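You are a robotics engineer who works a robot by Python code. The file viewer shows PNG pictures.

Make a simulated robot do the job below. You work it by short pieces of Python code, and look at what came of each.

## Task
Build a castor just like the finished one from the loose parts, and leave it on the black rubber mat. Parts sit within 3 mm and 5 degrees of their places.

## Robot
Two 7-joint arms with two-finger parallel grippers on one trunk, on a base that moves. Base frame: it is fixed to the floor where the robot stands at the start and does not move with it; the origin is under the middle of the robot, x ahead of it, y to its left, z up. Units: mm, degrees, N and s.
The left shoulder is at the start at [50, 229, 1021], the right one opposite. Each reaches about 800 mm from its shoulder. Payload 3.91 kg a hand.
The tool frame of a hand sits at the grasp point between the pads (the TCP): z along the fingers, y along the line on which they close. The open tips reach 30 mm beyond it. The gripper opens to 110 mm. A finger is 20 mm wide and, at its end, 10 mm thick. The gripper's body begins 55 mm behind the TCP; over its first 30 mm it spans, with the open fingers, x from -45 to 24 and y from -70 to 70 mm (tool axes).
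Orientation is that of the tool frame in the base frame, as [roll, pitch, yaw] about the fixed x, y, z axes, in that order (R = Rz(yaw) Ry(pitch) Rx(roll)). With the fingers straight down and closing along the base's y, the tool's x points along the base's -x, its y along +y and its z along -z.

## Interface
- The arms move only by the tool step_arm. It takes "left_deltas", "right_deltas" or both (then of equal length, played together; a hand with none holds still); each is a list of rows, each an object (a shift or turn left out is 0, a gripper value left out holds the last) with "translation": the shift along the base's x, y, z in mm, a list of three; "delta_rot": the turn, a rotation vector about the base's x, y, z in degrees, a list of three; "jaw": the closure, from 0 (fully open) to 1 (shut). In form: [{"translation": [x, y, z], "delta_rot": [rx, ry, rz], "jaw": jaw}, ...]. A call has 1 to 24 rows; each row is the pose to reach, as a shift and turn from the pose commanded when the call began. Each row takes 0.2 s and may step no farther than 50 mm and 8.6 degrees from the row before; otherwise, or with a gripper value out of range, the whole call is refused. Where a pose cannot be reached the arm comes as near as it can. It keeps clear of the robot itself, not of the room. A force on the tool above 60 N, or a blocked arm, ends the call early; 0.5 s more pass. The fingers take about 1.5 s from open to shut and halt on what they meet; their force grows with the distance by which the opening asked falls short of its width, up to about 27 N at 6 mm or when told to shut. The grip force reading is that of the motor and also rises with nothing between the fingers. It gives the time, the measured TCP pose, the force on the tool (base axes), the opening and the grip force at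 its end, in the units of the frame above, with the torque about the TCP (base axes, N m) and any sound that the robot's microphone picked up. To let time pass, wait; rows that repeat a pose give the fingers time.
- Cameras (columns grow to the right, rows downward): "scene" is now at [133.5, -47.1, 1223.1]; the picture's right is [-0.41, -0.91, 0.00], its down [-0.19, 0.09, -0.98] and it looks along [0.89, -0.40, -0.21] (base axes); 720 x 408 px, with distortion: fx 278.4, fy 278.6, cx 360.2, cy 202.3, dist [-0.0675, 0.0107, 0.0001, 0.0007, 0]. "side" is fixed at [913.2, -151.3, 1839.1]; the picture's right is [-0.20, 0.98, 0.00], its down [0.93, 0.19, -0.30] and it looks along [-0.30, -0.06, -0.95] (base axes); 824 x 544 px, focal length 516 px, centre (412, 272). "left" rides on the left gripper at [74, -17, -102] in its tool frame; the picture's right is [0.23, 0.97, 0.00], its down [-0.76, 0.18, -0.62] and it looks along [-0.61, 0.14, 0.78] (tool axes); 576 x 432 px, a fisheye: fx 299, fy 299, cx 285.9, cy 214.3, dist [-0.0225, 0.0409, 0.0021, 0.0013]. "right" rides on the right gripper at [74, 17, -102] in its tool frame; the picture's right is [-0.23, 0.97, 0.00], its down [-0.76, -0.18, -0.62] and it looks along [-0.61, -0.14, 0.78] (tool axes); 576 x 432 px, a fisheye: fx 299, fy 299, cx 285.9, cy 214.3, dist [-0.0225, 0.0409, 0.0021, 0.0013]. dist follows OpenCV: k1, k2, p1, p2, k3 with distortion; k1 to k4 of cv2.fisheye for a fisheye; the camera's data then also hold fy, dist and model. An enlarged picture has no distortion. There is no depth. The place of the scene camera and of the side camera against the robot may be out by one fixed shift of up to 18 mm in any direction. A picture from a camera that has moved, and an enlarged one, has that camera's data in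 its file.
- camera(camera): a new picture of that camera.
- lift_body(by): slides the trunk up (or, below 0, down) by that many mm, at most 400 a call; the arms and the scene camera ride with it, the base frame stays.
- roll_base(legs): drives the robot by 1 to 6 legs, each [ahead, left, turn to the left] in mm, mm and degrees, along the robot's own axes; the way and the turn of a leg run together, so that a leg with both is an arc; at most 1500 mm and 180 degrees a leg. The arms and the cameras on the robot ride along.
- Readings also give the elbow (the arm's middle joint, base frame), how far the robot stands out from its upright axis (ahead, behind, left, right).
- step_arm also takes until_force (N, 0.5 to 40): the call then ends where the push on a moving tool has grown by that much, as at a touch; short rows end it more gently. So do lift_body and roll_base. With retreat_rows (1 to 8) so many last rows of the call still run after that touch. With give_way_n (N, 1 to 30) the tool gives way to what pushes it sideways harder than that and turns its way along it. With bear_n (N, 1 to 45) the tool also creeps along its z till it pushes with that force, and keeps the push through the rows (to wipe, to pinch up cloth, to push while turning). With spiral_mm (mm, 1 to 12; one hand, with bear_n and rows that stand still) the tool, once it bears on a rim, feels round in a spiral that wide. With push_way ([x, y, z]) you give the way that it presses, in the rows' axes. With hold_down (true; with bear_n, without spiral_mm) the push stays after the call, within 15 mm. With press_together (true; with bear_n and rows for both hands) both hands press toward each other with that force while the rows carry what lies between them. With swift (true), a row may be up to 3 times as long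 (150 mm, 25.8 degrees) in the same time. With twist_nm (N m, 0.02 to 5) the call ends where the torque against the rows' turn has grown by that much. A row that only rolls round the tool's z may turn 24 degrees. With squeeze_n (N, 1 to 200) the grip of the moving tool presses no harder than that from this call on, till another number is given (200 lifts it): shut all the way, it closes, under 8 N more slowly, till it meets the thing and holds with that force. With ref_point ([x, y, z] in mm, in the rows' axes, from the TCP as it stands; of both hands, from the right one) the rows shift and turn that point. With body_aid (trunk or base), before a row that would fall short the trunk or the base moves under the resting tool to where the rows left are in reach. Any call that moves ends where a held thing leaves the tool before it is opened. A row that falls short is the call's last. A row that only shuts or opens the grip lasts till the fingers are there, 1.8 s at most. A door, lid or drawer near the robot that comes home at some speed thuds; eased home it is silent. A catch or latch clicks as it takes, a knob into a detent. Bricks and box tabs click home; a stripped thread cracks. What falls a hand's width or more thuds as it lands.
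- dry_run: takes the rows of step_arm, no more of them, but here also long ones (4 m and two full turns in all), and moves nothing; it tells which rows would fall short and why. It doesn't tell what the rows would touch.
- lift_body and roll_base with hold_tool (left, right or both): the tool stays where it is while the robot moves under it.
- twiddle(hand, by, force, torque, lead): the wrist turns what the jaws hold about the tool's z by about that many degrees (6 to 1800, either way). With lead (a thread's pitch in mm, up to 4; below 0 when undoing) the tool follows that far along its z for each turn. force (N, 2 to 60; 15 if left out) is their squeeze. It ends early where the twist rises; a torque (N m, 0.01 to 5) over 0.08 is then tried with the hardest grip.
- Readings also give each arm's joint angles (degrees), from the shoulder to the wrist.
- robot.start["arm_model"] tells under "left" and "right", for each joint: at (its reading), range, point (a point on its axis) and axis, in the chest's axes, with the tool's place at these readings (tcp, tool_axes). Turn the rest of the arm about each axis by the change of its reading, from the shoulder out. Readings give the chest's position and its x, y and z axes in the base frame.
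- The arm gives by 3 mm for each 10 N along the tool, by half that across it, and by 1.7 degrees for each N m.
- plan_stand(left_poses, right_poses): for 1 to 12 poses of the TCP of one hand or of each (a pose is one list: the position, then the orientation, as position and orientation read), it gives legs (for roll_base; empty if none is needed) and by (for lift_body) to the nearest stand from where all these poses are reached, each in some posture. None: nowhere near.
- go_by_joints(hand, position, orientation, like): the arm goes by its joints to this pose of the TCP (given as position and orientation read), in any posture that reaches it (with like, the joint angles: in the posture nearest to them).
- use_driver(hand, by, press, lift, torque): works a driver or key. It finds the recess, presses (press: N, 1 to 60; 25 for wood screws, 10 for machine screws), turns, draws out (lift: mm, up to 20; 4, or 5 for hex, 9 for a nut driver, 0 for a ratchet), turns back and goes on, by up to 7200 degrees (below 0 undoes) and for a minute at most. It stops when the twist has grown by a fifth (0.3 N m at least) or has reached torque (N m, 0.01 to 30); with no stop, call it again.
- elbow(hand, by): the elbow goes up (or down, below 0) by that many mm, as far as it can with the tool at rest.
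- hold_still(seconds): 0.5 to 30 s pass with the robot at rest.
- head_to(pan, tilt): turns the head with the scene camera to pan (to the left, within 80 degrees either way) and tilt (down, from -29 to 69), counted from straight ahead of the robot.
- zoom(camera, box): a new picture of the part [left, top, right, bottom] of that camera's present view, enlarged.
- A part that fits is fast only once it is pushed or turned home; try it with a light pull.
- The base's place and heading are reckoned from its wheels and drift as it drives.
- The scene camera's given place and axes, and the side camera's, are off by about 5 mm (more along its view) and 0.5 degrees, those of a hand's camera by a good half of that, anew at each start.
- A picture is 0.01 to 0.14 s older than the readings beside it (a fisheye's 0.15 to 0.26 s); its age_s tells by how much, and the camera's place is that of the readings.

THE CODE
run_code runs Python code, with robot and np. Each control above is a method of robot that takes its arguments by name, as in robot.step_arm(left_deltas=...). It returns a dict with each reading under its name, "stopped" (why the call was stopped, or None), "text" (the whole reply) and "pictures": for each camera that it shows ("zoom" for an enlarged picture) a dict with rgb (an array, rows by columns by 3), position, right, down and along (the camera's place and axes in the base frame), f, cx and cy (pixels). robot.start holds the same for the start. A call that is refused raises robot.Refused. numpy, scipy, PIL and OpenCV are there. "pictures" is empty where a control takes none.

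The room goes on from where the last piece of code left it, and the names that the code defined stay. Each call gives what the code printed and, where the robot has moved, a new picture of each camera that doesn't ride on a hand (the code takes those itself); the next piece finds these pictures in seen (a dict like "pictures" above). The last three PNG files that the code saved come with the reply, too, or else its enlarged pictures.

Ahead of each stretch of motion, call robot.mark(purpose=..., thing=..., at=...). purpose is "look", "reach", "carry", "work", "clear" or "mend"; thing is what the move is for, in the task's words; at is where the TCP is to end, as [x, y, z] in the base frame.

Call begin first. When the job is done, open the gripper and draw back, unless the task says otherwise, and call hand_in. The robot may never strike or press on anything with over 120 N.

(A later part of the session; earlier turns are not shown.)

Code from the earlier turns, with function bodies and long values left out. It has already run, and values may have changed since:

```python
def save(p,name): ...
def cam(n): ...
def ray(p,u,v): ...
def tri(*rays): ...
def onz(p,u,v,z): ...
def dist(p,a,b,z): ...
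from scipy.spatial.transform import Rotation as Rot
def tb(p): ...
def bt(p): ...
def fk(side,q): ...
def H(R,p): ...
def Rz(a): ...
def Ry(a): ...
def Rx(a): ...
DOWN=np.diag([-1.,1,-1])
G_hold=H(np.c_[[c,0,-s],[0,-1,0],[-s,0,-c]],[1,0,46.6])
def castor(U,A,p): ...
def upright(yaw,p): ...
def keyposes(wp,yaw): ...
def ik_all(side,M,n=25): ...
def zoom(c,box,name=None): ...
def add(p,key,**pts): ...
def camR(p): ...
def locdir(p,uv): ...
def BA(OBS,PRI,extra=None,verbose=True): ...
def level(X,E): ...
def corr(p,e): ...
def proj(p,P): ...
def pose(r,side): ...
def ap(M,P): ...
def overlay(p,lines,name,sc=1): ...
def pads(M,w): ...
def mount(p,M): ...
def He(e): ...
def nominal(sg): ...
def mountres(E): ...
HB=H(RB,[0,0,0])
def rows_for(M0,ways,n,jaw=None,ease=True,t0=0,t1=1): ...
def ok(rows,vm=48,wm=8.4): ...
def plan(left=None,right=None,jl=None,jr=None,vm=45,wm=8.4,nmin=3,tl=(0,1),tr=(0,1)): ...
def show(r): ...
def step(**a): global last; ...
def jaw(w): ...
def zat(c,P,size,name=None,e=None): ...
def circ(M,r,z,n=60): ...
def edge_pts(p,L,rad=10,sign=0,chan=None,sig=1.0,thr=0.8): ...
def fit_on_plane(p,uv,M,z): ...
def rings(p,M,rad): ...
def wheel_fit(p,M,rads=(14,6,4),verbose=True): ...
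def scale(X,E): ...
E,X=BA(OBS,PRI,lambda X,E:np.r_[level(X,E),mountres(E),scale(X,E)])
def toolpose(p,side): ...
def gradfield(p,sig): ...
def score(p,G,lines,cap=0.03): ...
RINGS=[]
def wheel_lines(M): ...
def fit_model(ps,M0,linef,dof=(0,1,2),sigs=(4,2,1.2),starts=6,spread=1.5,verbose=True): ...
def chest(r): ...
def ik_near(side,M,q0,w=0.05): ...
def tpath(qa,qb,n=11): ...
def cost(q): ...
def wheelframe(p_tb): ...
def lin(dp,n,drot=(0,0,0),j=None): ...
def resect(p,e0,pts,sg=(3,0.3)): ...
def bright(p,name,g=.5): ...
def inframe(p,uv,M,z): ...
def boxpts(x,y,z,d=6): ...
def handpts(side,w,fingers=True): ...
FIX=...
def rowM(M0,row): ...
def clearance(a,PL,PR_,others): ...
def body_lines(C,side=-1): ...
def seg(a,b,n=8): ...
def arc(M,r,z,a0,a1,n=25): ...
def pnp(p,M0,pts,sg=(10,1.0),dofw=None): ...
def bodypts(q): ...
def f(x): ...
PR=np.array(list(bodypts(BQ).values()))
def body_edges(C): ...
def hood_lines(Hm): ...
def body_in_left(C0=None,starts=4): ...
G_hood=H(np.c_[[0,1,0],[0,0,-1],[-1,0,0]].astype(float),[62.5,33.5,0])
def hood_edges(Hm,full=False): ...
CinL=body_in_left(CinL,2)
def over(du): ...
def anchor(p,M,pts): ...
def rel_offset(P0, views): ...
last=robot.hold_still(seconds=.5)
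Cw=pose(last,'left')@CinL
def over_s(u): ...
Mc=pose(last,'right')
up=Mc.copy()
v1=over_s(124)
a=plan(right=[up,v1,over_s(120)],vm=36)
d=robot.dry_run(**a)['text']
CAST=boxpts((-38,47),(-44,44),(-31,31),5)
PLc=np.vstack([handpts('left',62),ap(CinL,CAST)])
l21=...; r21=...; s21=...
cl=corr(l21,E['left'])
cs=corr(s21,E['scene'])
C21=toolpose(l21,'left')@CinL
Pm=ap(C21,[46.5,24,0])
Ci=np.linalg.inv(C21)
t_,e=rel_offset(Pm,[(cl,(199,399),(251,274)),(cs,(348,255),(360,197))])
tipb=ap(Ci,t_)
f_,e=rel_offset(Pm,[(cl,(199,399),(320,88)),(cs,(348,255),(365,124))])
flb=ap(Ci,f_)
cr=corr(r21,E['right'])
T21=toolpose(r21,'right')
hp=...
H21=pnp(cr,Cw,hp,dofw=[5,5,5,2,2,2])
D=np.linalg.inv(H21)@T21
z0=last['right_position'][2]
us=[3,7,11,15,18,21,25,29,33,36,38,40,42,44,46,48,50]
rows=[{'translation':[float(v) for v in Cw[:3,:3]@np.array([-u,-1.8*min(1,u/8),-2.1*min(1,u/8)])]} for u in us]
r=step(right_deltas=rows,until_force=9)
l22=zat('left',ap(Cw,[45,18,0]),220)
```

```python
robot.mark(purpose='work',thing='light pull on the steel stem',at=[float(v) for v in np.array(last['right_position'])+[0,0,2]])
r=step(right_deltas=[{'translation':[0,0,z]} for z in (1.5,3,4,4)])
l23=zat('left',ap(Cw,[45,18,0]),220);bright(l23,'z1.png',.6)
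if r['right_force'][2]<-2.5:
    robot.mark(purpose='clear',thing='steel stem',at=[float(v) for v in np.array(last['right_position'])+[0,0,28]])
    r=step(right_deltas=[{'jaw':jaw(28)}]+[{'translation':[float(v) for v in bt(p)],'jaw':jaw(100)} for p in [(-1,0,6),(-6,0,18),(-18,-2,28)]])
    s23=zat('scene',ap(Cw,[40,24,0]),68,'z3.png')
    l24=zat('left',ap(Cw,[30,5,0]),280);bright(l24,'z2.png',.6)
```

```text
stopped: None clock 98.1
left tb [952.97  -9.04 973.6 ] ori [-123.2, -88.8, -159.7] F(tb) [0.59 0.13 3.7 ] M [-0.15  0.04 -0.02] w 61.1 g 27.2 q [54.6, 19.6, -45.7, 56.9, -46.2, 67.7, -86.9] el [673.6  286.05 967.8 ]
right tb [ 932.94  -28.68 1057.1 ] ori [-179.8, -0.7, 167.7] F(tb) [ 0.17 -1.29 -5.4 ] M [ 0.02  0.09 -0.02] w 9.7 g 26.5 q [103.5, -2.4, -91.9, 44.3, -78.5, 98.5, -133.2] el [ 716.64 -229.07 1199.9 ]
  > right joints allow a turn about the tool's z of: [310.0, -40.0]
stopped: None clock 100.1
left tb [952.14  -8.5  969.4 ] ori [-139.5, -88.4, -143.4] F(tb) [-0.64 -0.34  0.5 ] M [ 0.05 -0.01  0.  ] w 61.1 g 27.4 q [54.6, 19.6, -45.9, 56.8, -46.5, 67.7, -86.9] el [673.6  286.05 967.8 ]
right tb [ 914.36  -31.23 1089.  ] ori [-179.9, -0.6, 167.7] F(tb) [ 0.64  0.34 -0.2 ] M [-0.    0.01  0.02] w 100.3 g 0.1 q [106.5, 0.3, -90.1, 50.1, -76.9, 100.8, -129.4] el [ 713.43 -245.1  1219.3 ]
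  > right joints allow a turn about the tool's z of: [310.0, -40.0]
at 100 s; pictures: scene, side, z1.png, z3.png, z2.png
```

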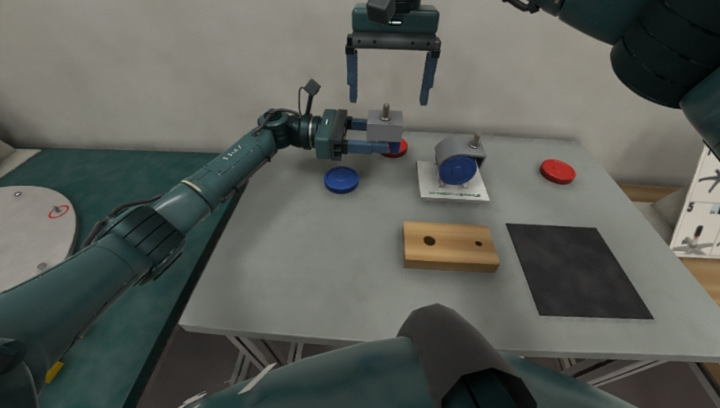

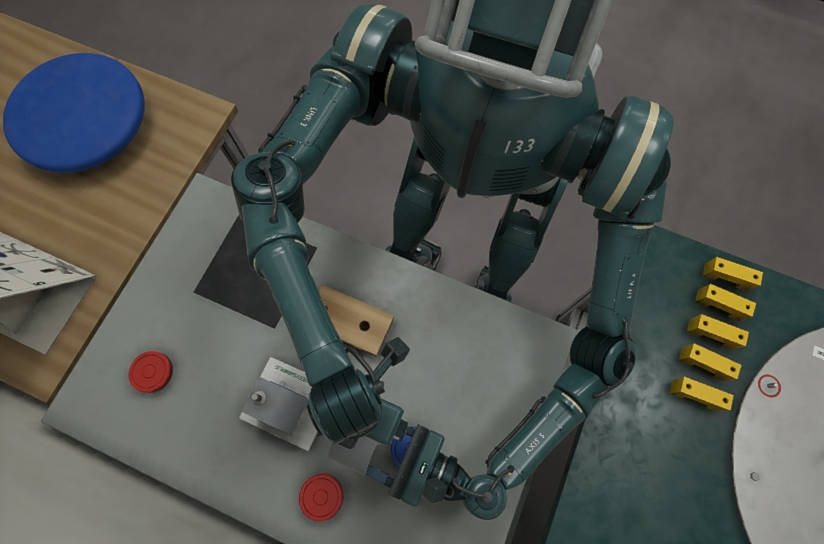

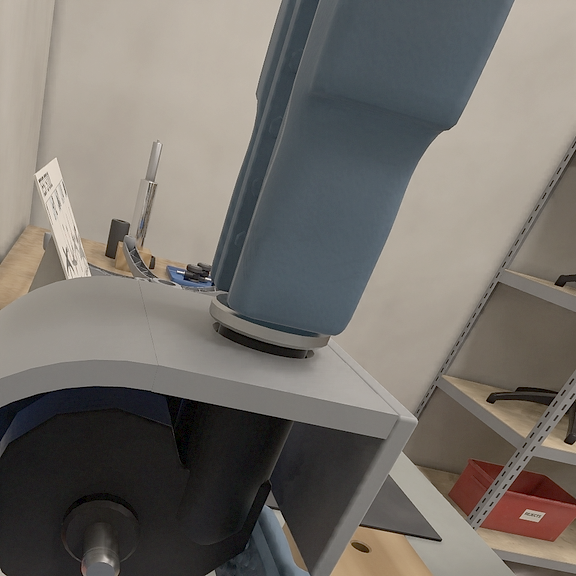

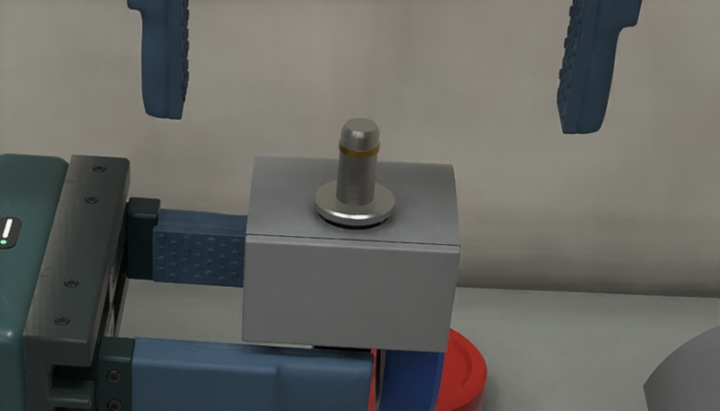

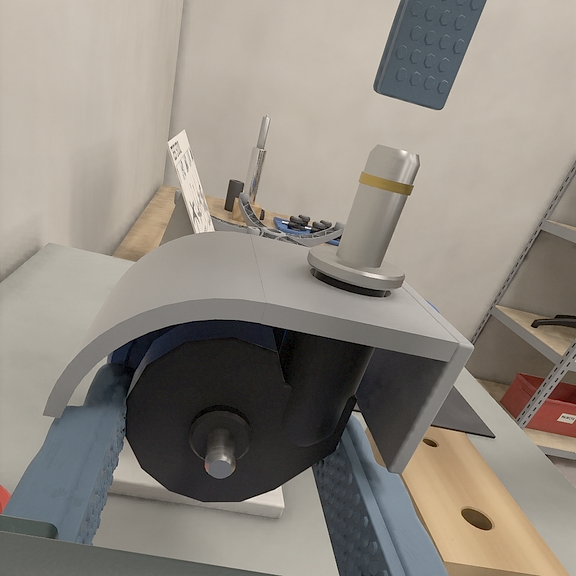

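```python
def asm_edges(C):
    L=[ap(C,seg([*PR[i],-9],[*PR[i+1],-9])) for i in range(1,7)]+[circ(C,3,-26.5,24)]
    for rr in (40.5,43.5):
        L+=[arc(C,rr,-31,0,-72,24),ap(C,seg([rr,0,-31],[rr,40,-31],16))]
    return L+[ap(C,seg([10.5,43.8,-31],[43,43.8,-31],12)),ap(C,seg([43.5,0,31],[43.5,20,31],8)),arc(C,43.5,31,0,-25,10),ap(C,seg([43.5,43.8,-31],[43.5,43.8,0],8))]
cl=corr(l24,E['left']);T24=toolpose(l24,'left')
C24=fit_model([cl],T24@CinL,asm_edges,dof=(0,1,2,3,4,5),sigs=(4,2,1),starts=6,spread=.8)
D=np.linalg.inv(C24)@T24;print(D[:3,3],Rot.from_matrix(D[:3,:3]).as_rotvec(degrees=True));overlay(cl,asm_edges(C24),'z1.png')
CinL2=np.linalg.inv(D)
Clay=HB@castor([-1,0,0],[0,0,-1],[775,50,860+31.3])
def lift(M,z): M=M.copy();M[2,3]+=z;return M
MLd=lift(Clay@D,8)
Mc=pose(last,'left')
v=H(Rot.from_rotvec(.85*Rot.from_matrix(MLd[:3,:3]@Mc[:3,:3].T).as_rotvec()).as_matrix()@Mc[:3,:3],bt([785,50,965]))
MRw=HB@H(DOWN,[850,-150,1085])
a=plan(left=[v,MLd],right=[MRw],tr=(0,.35),tl=(.05,1),wm=8.55);d=robot.dry_run(**a)['text'];print(len(a['right_deltas']),d)
CAST=np.vstack([boxpts((-38,44),(-44,44),(-31,31),5),boxpts((44,72),(18,30),(-6,6),4)]);PLc=np.vstack([handpts('left',62),ap(CinL2,CAST)])
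WB=ap(HB,boxpts((897,973),(17,93),(860,878)))
clearance(a,PLc,handpts('right',100),np.vstack([FIX,WB]))
```

```text
[(np.float64(-134.6), array([ 0.75, -0.07, -1.03, -0.61, -0.32, -0.82])), (np.float64(-134.6), array([ 0.76, -0.07, -1.03, -0.62, -0.32, -0.82])), (np.float64(-134.6), array([ 0.76, -0.08, -1.02, -0.61, -0.3 , -0.81]))]
[ -5.32   3.86 -20.32] [-0.07 -0.6   1.98]
24 every row is in reach
hand-hand, L-things, R-things, L-table, R-table
[[ 38  28  16  15  24  42  55  65  63  62  69  77  88  89  85  84  84  82
   78  76  75  73  74  75]
 [ 45  46  47  48  49  51  55  56  58  60  63  68  73  71  70  71  72  72
   72  69  68  70  73  75]
 [114 111 109 108 106 109 113 116 117 117 117 117 117 117 117 117 117 117
  117 117 117 117 117 117]
 [ 63  64  63  63  63  63  61  56  52  47  44  40  38  37  37  38  40  42
   42  35  27  20  13   8]
 [199 198 198 197 196 196 195 195 195 195 195 195 195 195 195 195 195 195
  195 195 195 195 195 195]]
at 100 s; pictures: scene, side, z1.png
```

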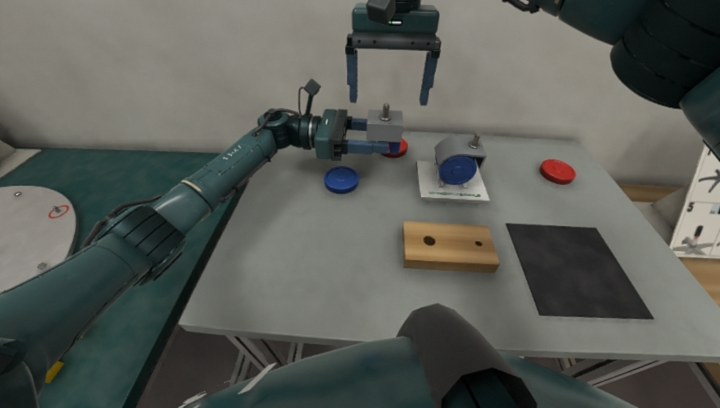

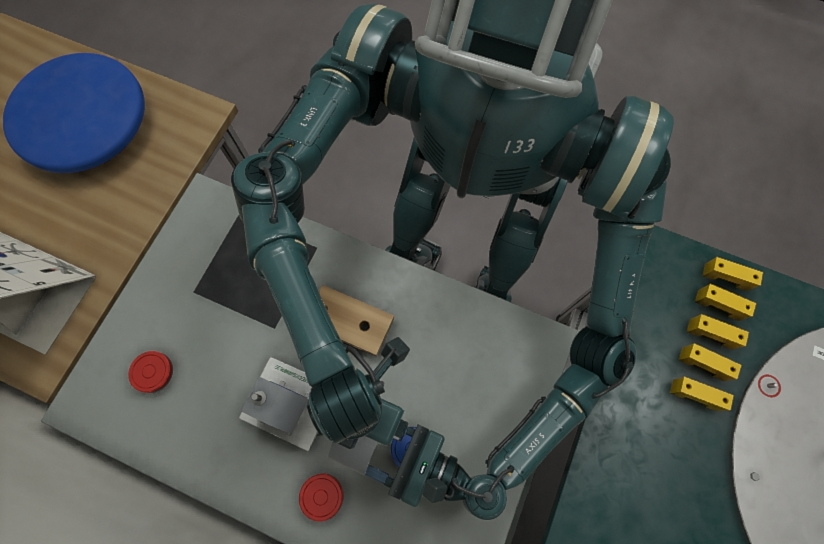

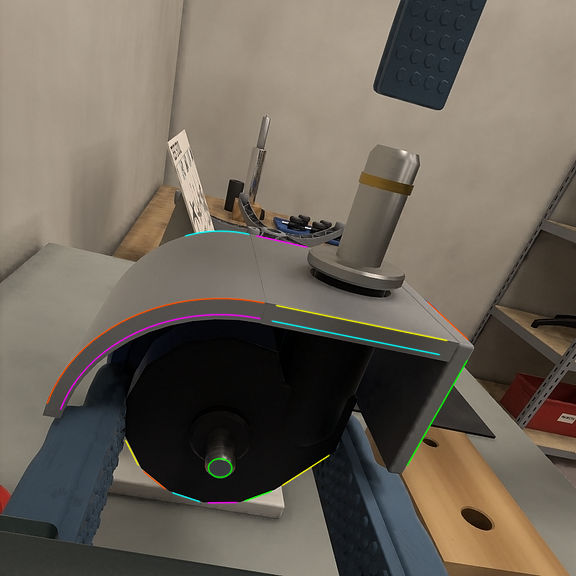

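```python
a=plan(left=[v,MLd],right=[HB@H(DOWN,[882,-58,1093]),MRw],tr=(0,.35),tl=(.08,1),wm=8.55);d=robot.dry_run(**a)['text'];print(len(a['right_deltas']),d)
clearance(a,PLc,handpts('right',100),np.vstack([FIX,WB]))
if d.startswith('every'):
    robot.mark(purpose='carry',thing='castor, onto its wheel for fitting the second wheel',at=[float(x) for x in (Clay@D)[:3,3]])
    r=step(**a)
    if not r['stopped']:
        r=step(left_deltas=[{'translation':[0,0,-z]} for z in (3,6,8,10,12,14,16)],until_force=3.5)
    s25=zat('scene',Clay[:3,3],100,'z1.png')
    l25=zoom('left',[160,0,430,270]);bright(l25,'z2.png',.6)
```

```text
20 every row is in reach
hand-hand, L-things, R-things, L-table, R-table
[[ 40  35  27  25  35  52  64  62  67  75  86  90  85  84  84  82  78  76
   73  75]
 [ 45  46  48  50  53  56  57  59  63  67  72  71  70  70  72  72  71  68
   70  75]
 [117 118 120 122 119 118 117 117 117 117 117 117 117 117 117 117 117 117
  117 117]
 [ 63  64  63  63  62  58  53  48  44  41  39  37  37  38  40  42  41  32
   20   8]
 [201 203 203 202 200 198 195 195 195 195 195 195 195 195 195 195 195 195
  195 195]]
stopped: None clock 104.6
left tb [778.67  51.67 919.9 ] ori [179.9, 0.5, 165.8] F(tb) [-0.44  0.62  0.  ] M [-0.01 -0.03  0.01] w 61.1 g 26.6 q [75.5, 30.9, -77.1, 109.4, -100.5, 99.1, -105.1] el [ 692.13  337.99 1065.5 ]
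right tb [ 850.39 -149.77 1083.  ] ori [-180.0, 0.1, 168.3] F(tb) [-0.12  0.08  1.5 ] M [0.02 0.05 0.01] w 100.3 g 0.1 q [106.7, 28.5, -87.8, 87.0, -75.8, 100.7, -120.9] el [ 685.84 -393.58 1215.  ]
  > left joints allow a turn about the tool's z of: [60.0, -280.0]
  > right joints allow a turn about the tool's z of: [310.0, -50.0]
stopped: stopped in row 6 (left hand): the force on the tool changed by as much as was asked; the commanded pose now lies on the row's line, as far along as the tool got clock 106.3
left tb [778.38  53.96 911.2 ] ori [179.8, 0.6, 165.7] F(tb) [-0.3   0.45 -0.1 ] M [ 0.01 -0.02  0.02] w 61.1 g 26.9 q [74.7, 31.1, -77.8, 109.4, -101.6, 98.1, -105.3] el [ 689.77  336.57 1064.3 ]
right tb [ 850.19 -149.81 1083.  ] ori [-180.0, 0.1, 168.3] F(tb) [-0.24  0.15 -0.7 ] M [ 0.04 -0.02 -0.04] w 100.3 g 0.1 q [106.7, 28.5, -87.8, 87.0, -75.8, 100.7, -120.9] el [ 685.84 -393.58 1215.  ]
  > left joints allow a turn about the tool's z of: [60.0, -280.0]
  > stopped in row 6 (left hand): the force on the tool changed by as much as was asked; the commanded pose now lies on the row's line, as far along as the tool got
at 106 s; pictures: scene, side, z1.png, z2.png
```

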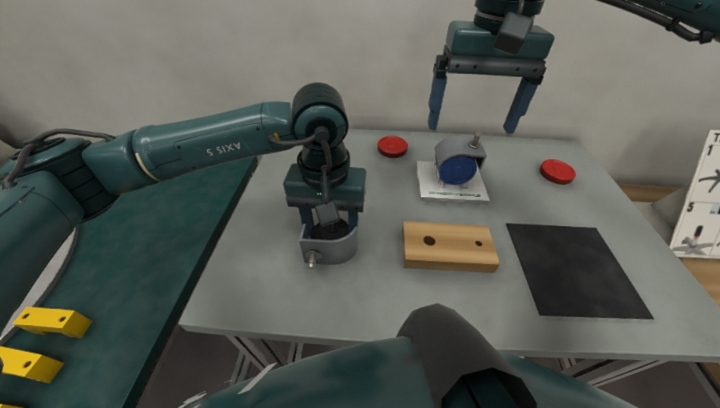

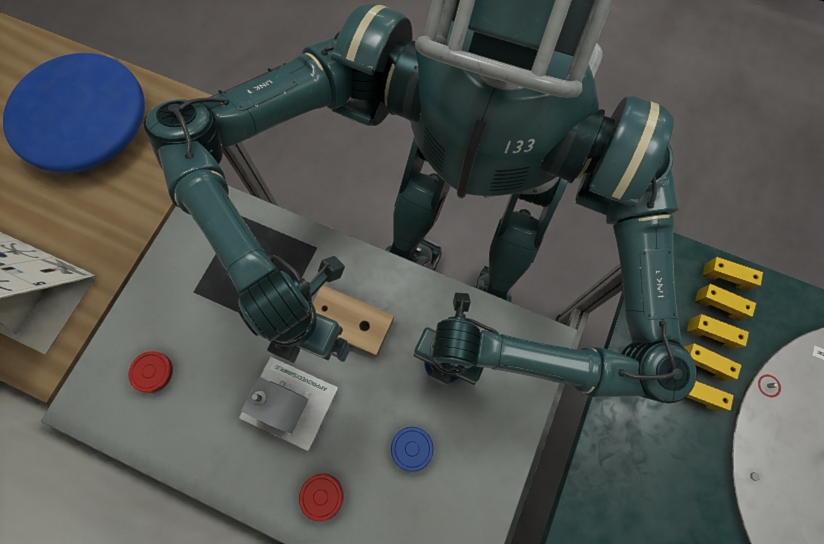

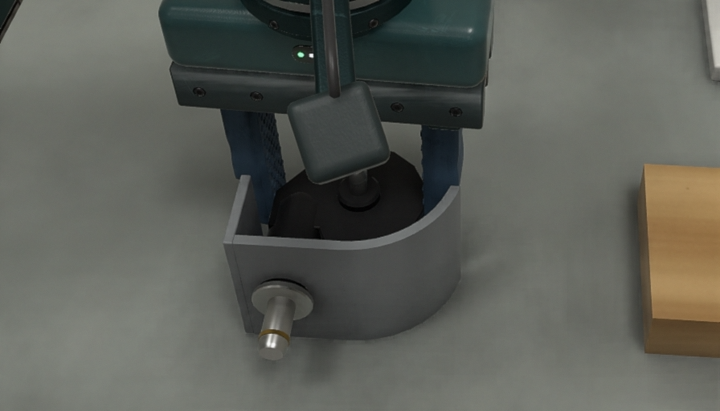

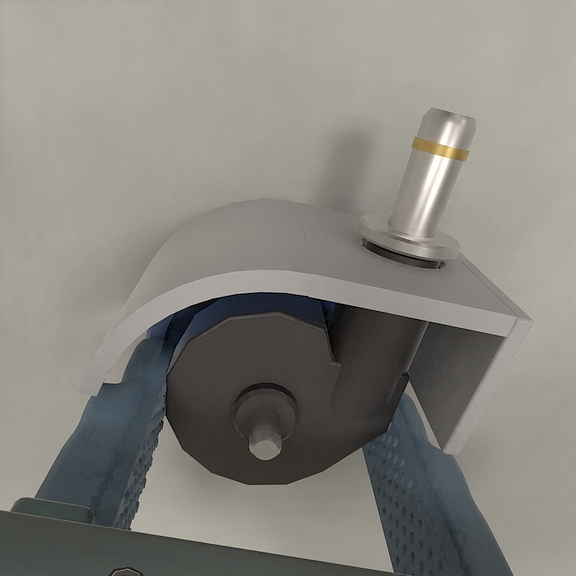

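```python
robot.mark(purpose='clear',thing='castor',at=[float(x) for x in bt([760,270,1010])])
r=step(left_deltas=[{'jaw':jaw(76)}]+[{'translation':[float(x) for x in bt(p)]} for p in [(3,0,6),(6,0,22),(7,0,42),(7,3,58)]])
d26=zoom('side',[375,420,455,478]);WB0=fit_model([corr(d26,E['side'])],wheelframe([935.5,55,877.7]),wheel_lines,dof=(0,1));print(tb(WB0[:3,3]))
G_w=H(G_hold[:3,:3],[-0.3,0,15.2])
GR_pre=lift(WB0,35)@G_w
MLr=pose(last,'left');MLr[:3,3]=bt([760,270,1010])
via=GR_pre.copy();via[:3,3]+=bt([-12,-30,45])
a=plan(left=[MLr],right=[via,GR_pre],jl=0,tl=(0,.6),tr=(.1,1),vm=42)
for k in a: a[k]+=[a[k][-1]]*2
d=robot.dry_run(**a)['text'];print(len(a['right_deltas']),d)
clearance(a,handpts('left',100),handpts('right',100),np.vstack([FIX,ap(Clay,CAST)]))
if d.startswith('every'):
    robot.mark(purpose='reach',thing='second blue wheel',at=[float(x) for x in (WB0@G_w)[:3,3]])
    r=step(**a)
    r26=zat('right',WB0[:3,3],190)
    WB1=fit_model([corr(r26,E['right'])],WB0,wheel_lines);print(tb(WB1[:3,3]),'tool',tb(toolpose(r26,'right')[:3,3]))
    overlay(corr(r26,E['right']),wheel_lines(WB1),'r.png',1)
    s26=zat('scene',Clay[:3,3],85,'z1.png');d26=zat('side',Clay[:3,3]+bt([-10,0,0]),80,'z2.png')
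```

```text
stopped: None clock 108.0
left tb [786.62  57.06 969.6 ] ori [179.9, 0.6, 165.7] F(tb) [0.2  0.04 0.7 ] M [ 0.02 -0.03  0.01] w 76.5 g 0.1 q [83.7, 31.2, -77.1, 108.1, -92.8, 100.7, -105.5] el [ 696.77  337.35 1104.3 ]
right tb [ 850.19 -149.81 1083.2 ] ori [-179.9, 0.1, 168.3] F(tb) [ 0.03  0.31 -0.5 ] M [-0.    0.01  0.02] w 100.3 g 0.1 q [106.8, 28.4, -87.8, 86.9, -75.7, 100.8, -120.9] el [ 684.39 -391.13 1212.7 ]
  > left joints allow a turn about the tool's z of: [60.0, -280.0]
    [(np.float64(-417.3), array([-0.49, -0.57])), (np.float64(-417.3), array([-0.5 , -0.56])), (np.float64(-417.3), array([-0.49, -0.56]))]
[935.99  55.57 877.7 ]
16 every row is in reach
hand-hand, L-things, R-things, L-table, R-table
[[ 74  88 107 125 142 153 152 143 129 117 110 104  98  94  94  94]
 [ 19  23  29  36  60  90 112 125 129 129 129 129 129 129 129 129]
 [116 113 107 100  94  80  67  68  81  95 102  88  78  70  70  70]
 [ 82  85  91  98 106 112 116 119 120 120 120 120 120 120 120 120]
 [193 192 188 183 175 162 146 126 106  87  70  55  44  36  36  36]]
stopped: None clock 111.2
left tb [ 759.62  269.82 1010.9 ] ori [179.9, 0.6, 165.7] F(tb) [ 0.76  0.27 -0.2 ] M [-0.03  0.03 -0.01] w 109.8 g 0.1 q [83.0, 68.3, -68.1, 117.4, -85.6, 104.4, -132.3] el [ 555.52  476.23 1120.7 ]
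right tb [934.93  56.94 927.9 ] ori [-180.0, 14.9, 167.9] F(tb) [-0.14  0.17 -0.3 ] M [ 0.03  0.03 -0.01] w 100.3 g 0.0 q [91.6, -9.5, -97.6, 51.4, -97.0, 77.6, -118.1] el [ 720.59 -192.63 1134.6 ]
  > left_mean force: [-0.19, -0.16, 0.11]
  > right_mean force: [-0.24, 0.71, -0.13]
  > left joints allow a turn about the tool's z of: [40.0, -300.0]
  > right joints allow a turn about the tool's z of: [290.0, -50.0]
    [(np.float64(-344.3), array([-0.79,  1.52, -0.56])), (np.float64(-344.3), array([-0.79,  1.53, -0.55])), (np.float64(-344.3), array([-0.79,  1.52, -0.54]))]
[936.78  54.04 877.14] tool [936.02  55.97 928.21]
at 111 s; pictures: scene, side, r.png, z1.png, z2.png
```

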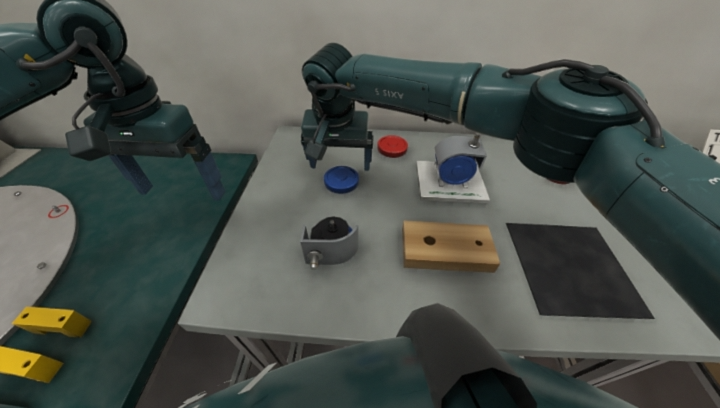

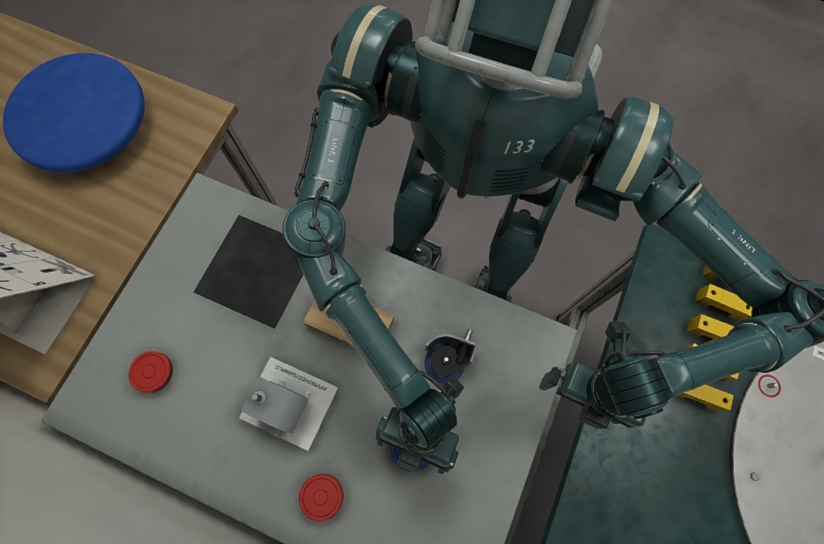

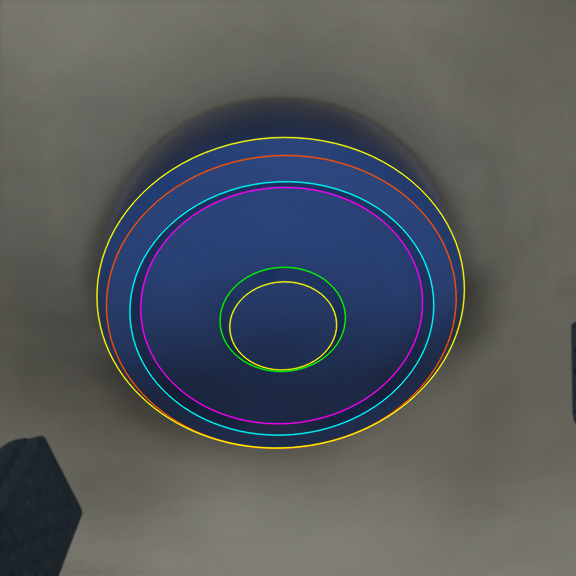

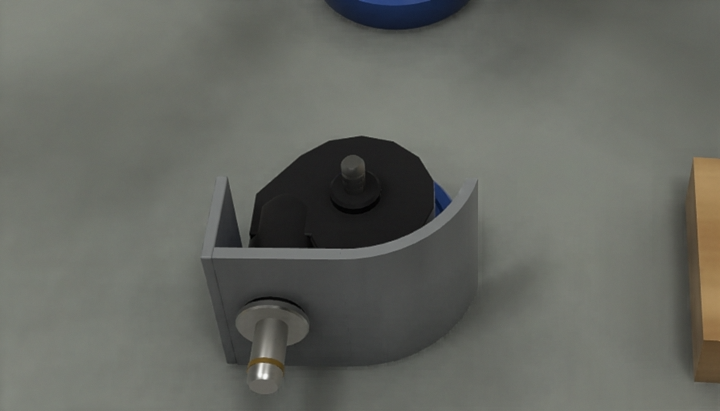

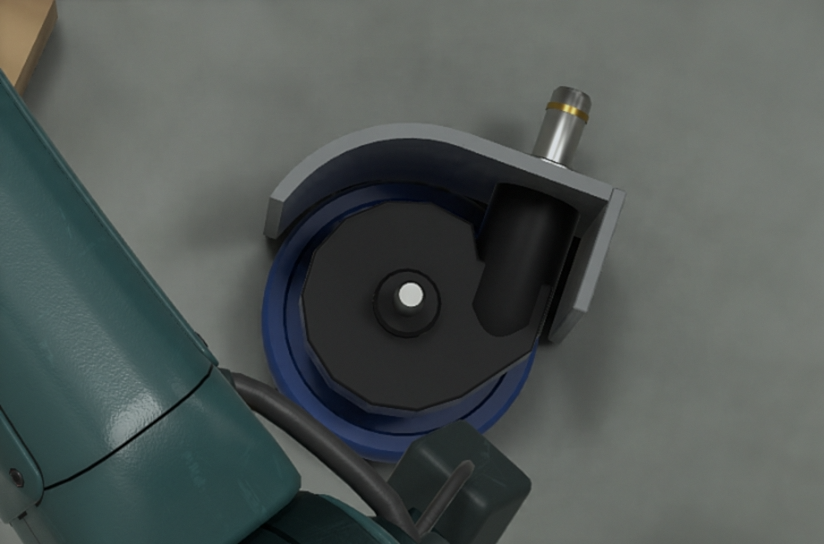

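```python
cd=corr(d26,E['side']);cs=corr(s26,E['scene'])
print('pin',tb(tri(ray(cd,410.5,294),ray(cs,353,163))[0]))
pts=[([0,0,-26.5],(410.5,294)),([43.5,43.8,-31],(625,191)),([10.5,43.8,-31],(587,312)),([10.9,-42.1,-31],(270,195)),
     ([0,0,-26.5],(353,163),cs),([43.5,43.8,-31],(200,259),cs),([10.5,43.8,-31],(216,177),cs),([10.9,-42.1,-31],(478,179),cs),([43.5,43.8,31],(226,363),cs)]
Cl=pnp(cd,Clay,pts,dofw=[10,10,3,.5,.5,10]);print(tb(Cl[:3,3]),tb(Cl[:3,0]),tb(Cl[:3,2]))
dp=(WB1@G_w)[:3,3]-toolpose(r26,'right')[:3,3];print(tb(dp))
r=step(right_deltas=lin(dp,5))
if not r['stopped'] and abs(r['right_force'][2])<3:
    r=step(right_deltas=[{'jaw':1}])
    r27=zat('right',WB1[:3,3],230)
    Wc=fit_model([corr(r27,E['right'])],WB1,wheel_lines,dof=(0,1,2,3,4))
    WinR=np.linalg.inv(toolpose(r27,'right'))@Wc;print(np.linalg.inv(WinR))
    overlay(corr(r27,E['right']),wheel_lines(Wc),'r.png',1)
```

```text
pin [773.91  51.07 915.7 ]
   pnp [ 0.87  1.37  1.64 -0.46 -0.71 -3.32] res [0.19 0.09 0.36 0.71 0.26 0.7  0.45 0.68 0.42]
[774.13  51.37 889.66] [-1.   -0.06 -0.01] [ 0.01  0.01 -1.  ]
[  1.06  -1.93 -35.86]
stopped: None clock 112.7
left tb [ 759.6   269.92 1010.9 ] ori [179.9, 0.6, 165.7] F(tb) [0.11 0.43 0.3 ] M [0.02 0.01 0.01] w 109.8 g 0.0 q [83.0, 68.3, -68.1, 117.4, -85.6, 104.4, -132.3] el [ 555.52  476.23 1120.7 ]
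right tb [936.42  53.38 891.6 ] ori [-180.0, 15.0, 167.8] F(tb) [-0.05 -0.73 -0.1 ] M [-0.03 -0.02  0.  ] w 100.3 g 0.1 q [88.2, -9.8, -99.5, 50.2, -98.7, 74.4, -118.1] el [ 719.47 -191.23 1115.5 ]
  > right joints allow a turn about the tool's z of: [290.0, -50.0]
stopped: None clock 113.9
left tb [ 759.62  269.82 1010.8 ] ori [179.9, 0.6, 165.7] F(tb) [-0.29 -0.57 -0.2 ] M [-0.01 -0.02  0.02] w 109.8 g 0.3 q [83.0, 68.3, -68.1, 117.3, -85.6, 104.4, -132.3] el [ 555.52  476.23 1120.7 ]
right tb [936.39  53.47 891.5 ] ori [-180.0, 15.0, 167.9] F(tb) [-0.05  0.71 -0.2 ] M [-0.01 -0.02 -0.02] w 73.0 g 25.8 q [88.2, -9.8, -99.6, 50.2, -98.7, 74.3, -118.0] el [ 719.47 -191.23 1115.5 ]
  > left_mean force: [0.1, 0.18, 0.09]
  > right_mean force: [0.18, 0.11, 0.3]
  > right joints allow a turn about the tool's z of: [290.0, -50.0]
    [(np.float64(-328.4), array([ 0.45,  1.6 ,  0.94, -0.2 ,  0.17])), (np.float64(-328.4), array([ 0.44,  1.6 ,  0.93, -0.2 ,  0.18])), (np.float64(-328.4), array([ 0.45,  1.6 ,  0.93, -0.21,  0.18]))]
[[ 0.97  0.   -0.26 -1.31]
 [ 0.   -1.    0.   -0.39]
 [-0.26 -0.   -0.97 14.98]
 [ 0.    0.    0.    1.  ]]
at 114 s; pictures: scene, side, r.png
```

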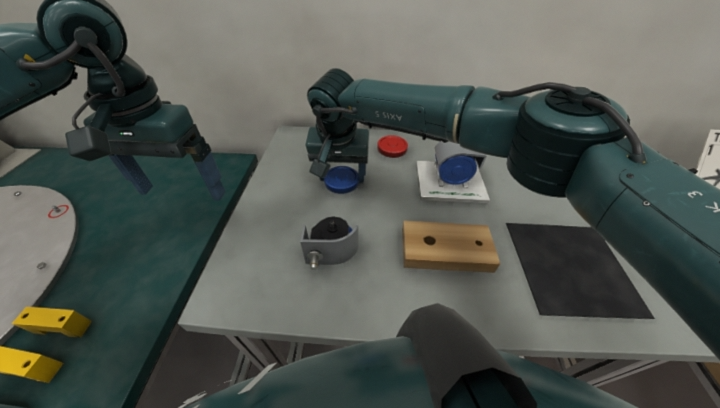

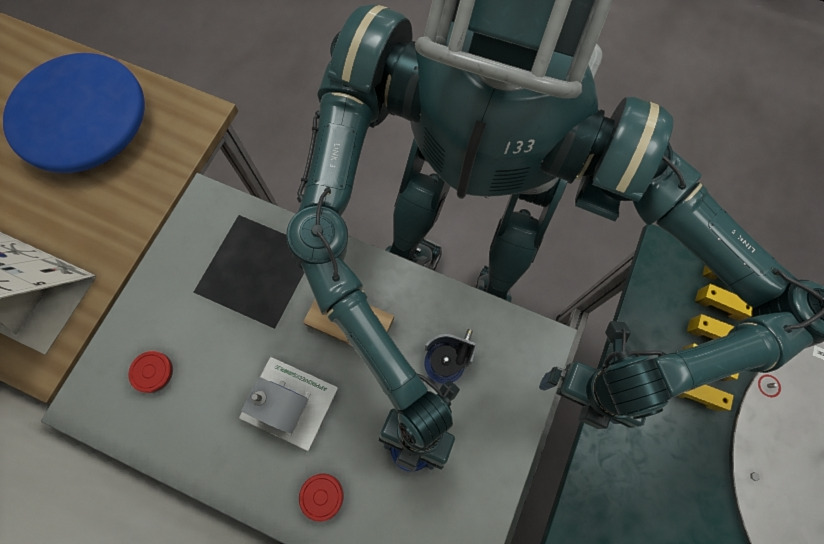

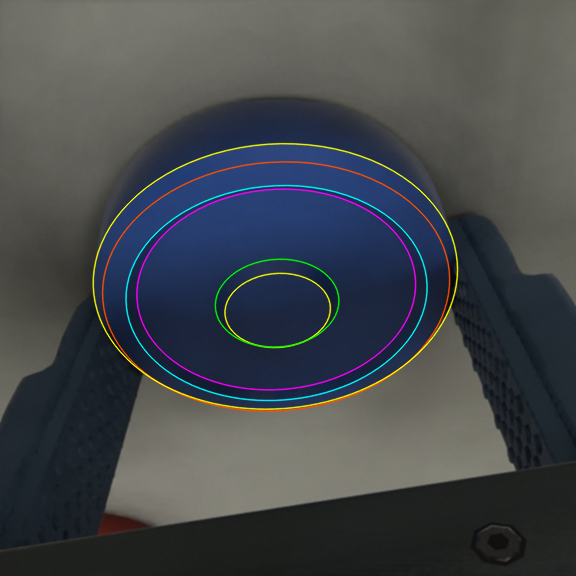

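```python
GinW=np.linalg.inv(WinR)
Uh=tb(Cl[:3,0]);Uh[2]=0;Uh/=np.linalg.norm(Uh)
Wt=HB@castor(Uh,[0,0,1],[774,51.1,948])
Mh=Wt@GinW
Mc=pose(last,'right');up=Mc.copy();up[:3,3]+=bt([-10,0,50])
ov=Mh.copy();ov[:3,3]+=bt([85,0,12]);ov2=Mh.copy();ov2[:3,3]+=bt([15,0,8])
a=plan(right=[up,ov,ov2,Mh],vm=34);a['right_deltas']+=[a['right_deltas'][-1]]*2
d=robot.dry_run(**a)['text'];print(len(a['right_deltas']),d)
PRw=np.vstack([handpts('right',74),ap(WinR,boxpts((-38,38),(-38,38),(-18,0),5))])
clearance(a,handpts('left',110),PRw,np.vstack([FIX,ap(Clay,CAST)]))
if d.startswith('every'):
    robot.mark(purpose='carry',thing='second blue wheel onto the axle',at=[float(v) for v in Mh[:3,3]-[0,0,26]])
    r=step(**a)
    r28=zat('right',bt([755,55,915]),250);bright(r28,'z1.png',.7)
    s28=zat('scene',bt([765,51,915]),85,'z2.png')
    d28=zat('side',bt([770,51,925]),80,'z3.png')
```

```text
13 every row is in reach
hand-hand, L-things, R-things, L-table, R-table
[[ 93  94  94  93  76  64  62  61  60  59  60  60  60]
 [125 125 125 125 125 125 125 125 125 125 125 125 125]
 [ 44  57  73  69  44  22  19  18  16  13   8   8   8]
 [121 121 121 121 121 121 121 121 121 121 121 121 121]
 [  8  21  38  55  72  82  82  80  78  75  70  70  70]]
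stopped: None clock 116.6
left tb [ 759.69  269.94 1010.8 ] ori [179.9, 0.6, 165.7] F(tb) [-0.08  0.39 -1.4 ] M [-0.02 -0.01 -0.01] w 109.8 g 0.0 q [83.0, 68.3, -68.1, 117.3, -85.6, 104.4, -132.3] el [ 555.52  476.23 1120.7 ]
right tb [777.05  51.12 963.8 ] ori [-179.6, 14.9, 171.2] F(tb) [ 0.14 -0.17 -0.8 ] M [-0.03  0.04 -0.01] w 73.0 g 27.0 q [99.0, 1.1, -95.5, 95.5, -96.5, 84.4, -88.8] el [ 722.74 -249.44 1178.2 ]
  > left_mean force: [-0.16, -0.16, 0.07]
  > right_mean force: [0.34, 0.09, -0.3]
  > right joints allow a turn about the tool's z of: [270.0, -80.0]
at 117 s; pictures: scene, side, z1.png, z2.png, z3.png
```

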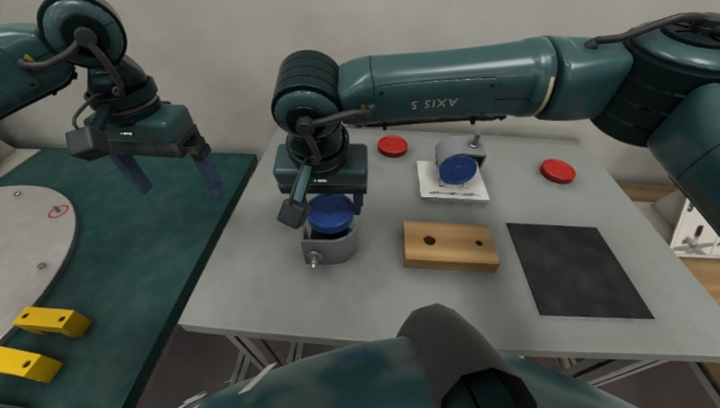

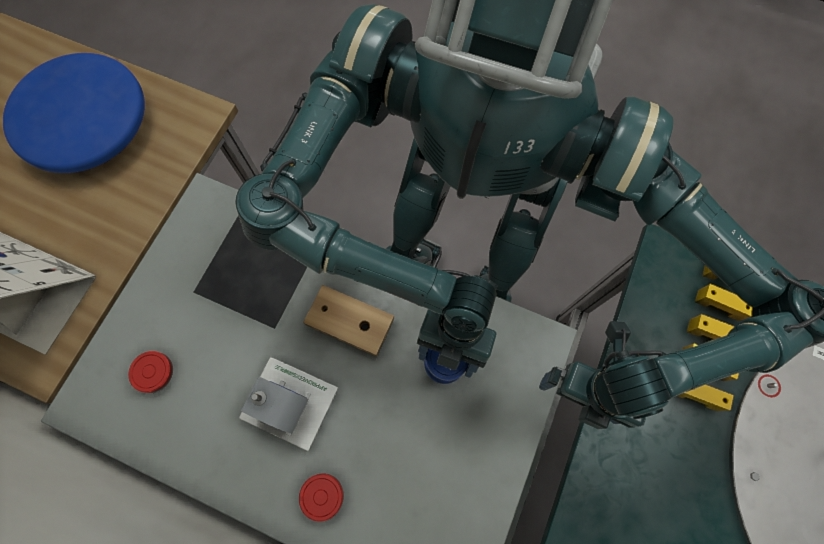

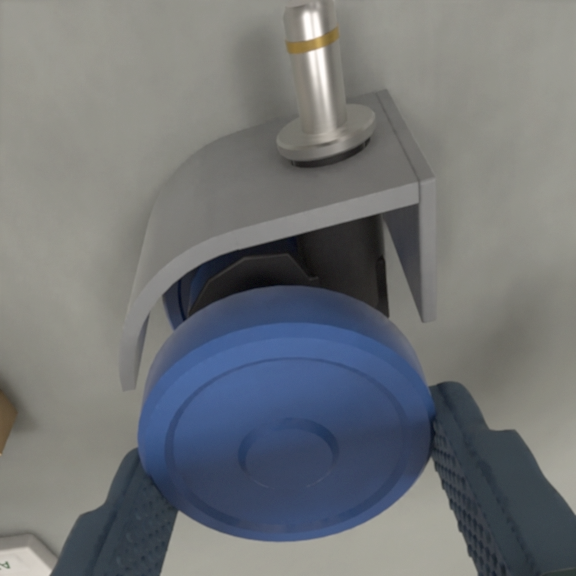

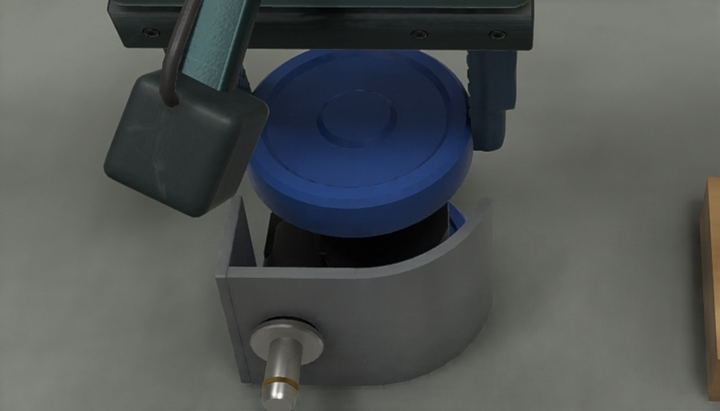

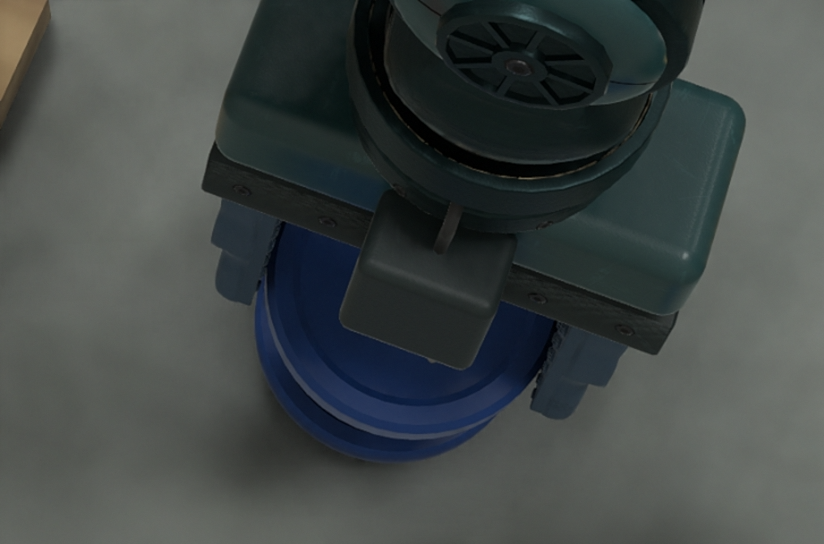

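```python
Cl0=Cl.copy();Cl0[:3,:3]=(HB@castor(Uh,[0,0,-1],[0,0,0]))[:3,:3];Cl0[:3,3]+=ap(Cl,[0,0,-26.5])-ap(Cl0,[0,0,-26.5])
cs=anchor(corr(s28,E['scene']),Cl,[([43.5,43.8,-31],(216,278)),([10.5,43.8,-31],(231,196)),([10.9,-42.1,-31],(492,198)),([43.5,43.8,31],(241,382))])
cr=anchor(corr(r28,E['right']),Cl,[([43.5,43.8,-31],(435,179)),([10.5,43.8,-31],(437,321)),([10.9,-42.1,-31],(121,391)),([43.5,43.8,31],(386,88))])
cd=corr(d28,E['side']);print(np.array(d28['position'])-np.array(d26['position']))
pin=ap(Cl,[0,0,-26.5]);print('pin',tb(pin))
Wr=fit_model([cr],Wt,wheel_lines,starts=3);print('hand',tb(Wr[:3,3]-pin))
Ws=fit_model([cs],Wr,wheel_lines,starts=3);print('scene',tb(Ws[:3,3]-pin))
Wd=fit_model([cd],Wr,lambda M:[arc(M,r_,z_,95,270,50) for r_,z_ in RINGS[2:]],dof=(0,1));print('side',tb(Wd[:3,3]-pin))
rs=[(np.array(c['position']),(W[:3,3]-c['position'])/np.linalg.norm(W[:3,3]-c['position'])) for c,W in((cr,Wr),(cs,Ws),(cd,Wd))]
wx,e=tri(*rs);print('all',tb(wx-pin),e)
overlay(cd,wheel_lines(Wd),'z3.png')
```

```text
anchor [-0.29  0.34  1.89] [-0.03  0.41  0.04  0.09  0.29  0.11 -0.17 -0.33 -0.11  0.07 -0.37 -0.  ]
   anchor [ 2.55 -2.27  2.33] [-0.03 -0.31 -0.06  0.18 -0.03  0.13  0.08 -0.09  0.11 -0.29  0.45 -0.04]
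[0. 0. 0.]
pin [773.81  51.15 916.15]
    [(np.float64(-328.8), array([-2.22, -1.2 , -1.9 ])), (np.float64(-328.7), array([-2.19, -1.21, -1.88])), (np.float64(-328.7), array([-2.19, -1.22, -1.87]))]
hand [ 2.34  1.28 29.94]
    [(np.float64(-299.6), array([-0.38, -0.69, -0.4 ])), (np.float64(-299.6), array([-0.39, -0.69, -0.41])), (np.float64(-299.6), array([-0.38, -0.69, -0.41]))]
scene [ 2.68  1.99 29.55]
    [(np.float64(-112.1), array([-0.01,  0.81])), (np.float64(-112.1), array([-0.02,  0.8 ])), (np.float64(-112.1), array([-0.04,  0.8 ]))]
side [ 2.4   0.47 29.94]
all [ 2.3   1.21 30.01] [0.07434161749529421, 0.676388681984859, 0.747359121205026]
at 117 s; pictures: z3.png
```

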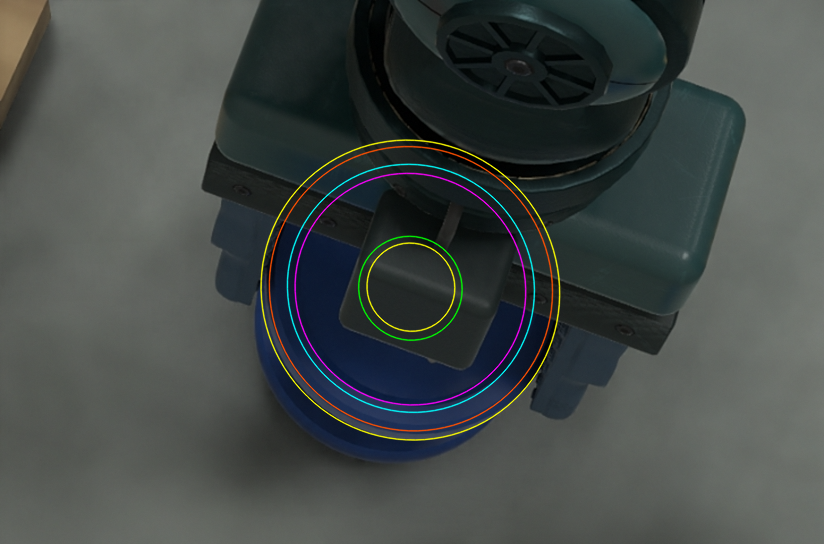

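```python
z0=last['right_position'][2]
robot.mark(purpose='work',thing='press the second blue wheel onto the axle',at=[float(v) for v in np.array(last['right_position'])+bt([-2.3,-1.2,-25.3])])
rows=[{'translation':[float(v) for v in bt([-2.3*min(1,u/4),-1.2*min(1,u/4),-u])]} for u in (2,5,8,11,14,17,20,22,24,26,28,30,32,34)]
r=step(right_deltas=rows,until_force=11);print('down',z0-r['right_position'][2])
r29=zat('right',bt([755,55,910]),270);bright(r29,'z1.png',.7)
s29=zat('scene',bt([765,51,905]),85,'z2.png')
```

```text
stopped: stopped in row 14 (right hand): the force on the tool changed by as much as was asked; the commanded pose now lies on the row's line, as far along as the tool got clock 120.0
left tb [ 759.5  269.9 1010.9] ori [179.9, 0.6, 165.8] F(tb) [-0.61  0.48  0.3 ] M [0.02 0.04 0.01] w 109.8 g 0.0 q [83.0, 68.3, -68.1, 117.3, -85.6, 104.5, -132.3] el [ 555.52  476.23 1120.7 ]
right tb [774.5   51.08 937.4 ] ori [-179.7, 14.9, 171.3] F(tb) [-0.19 -0.55  1.6 ] M [ 0.03 -0.03  0.01] w 73.0 g 26.7 q [96.6, 1.0, -98.0, 96.3, -99.3, 82.2, -87.4] el [ 721.85 -247.18 1164.9 ]
  > right joints allow a turn about the tool's z of: [270.0, -80.0]
  > heard: snap
  > stopped in row 14 (right hand): the force on the tool changed by as much as was asked; the commanded pose now lies on the row's line, as far along as the tool got
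down 26.399999999999977
at 120 s; pictures: scene, side, z1.png, z2.png
```

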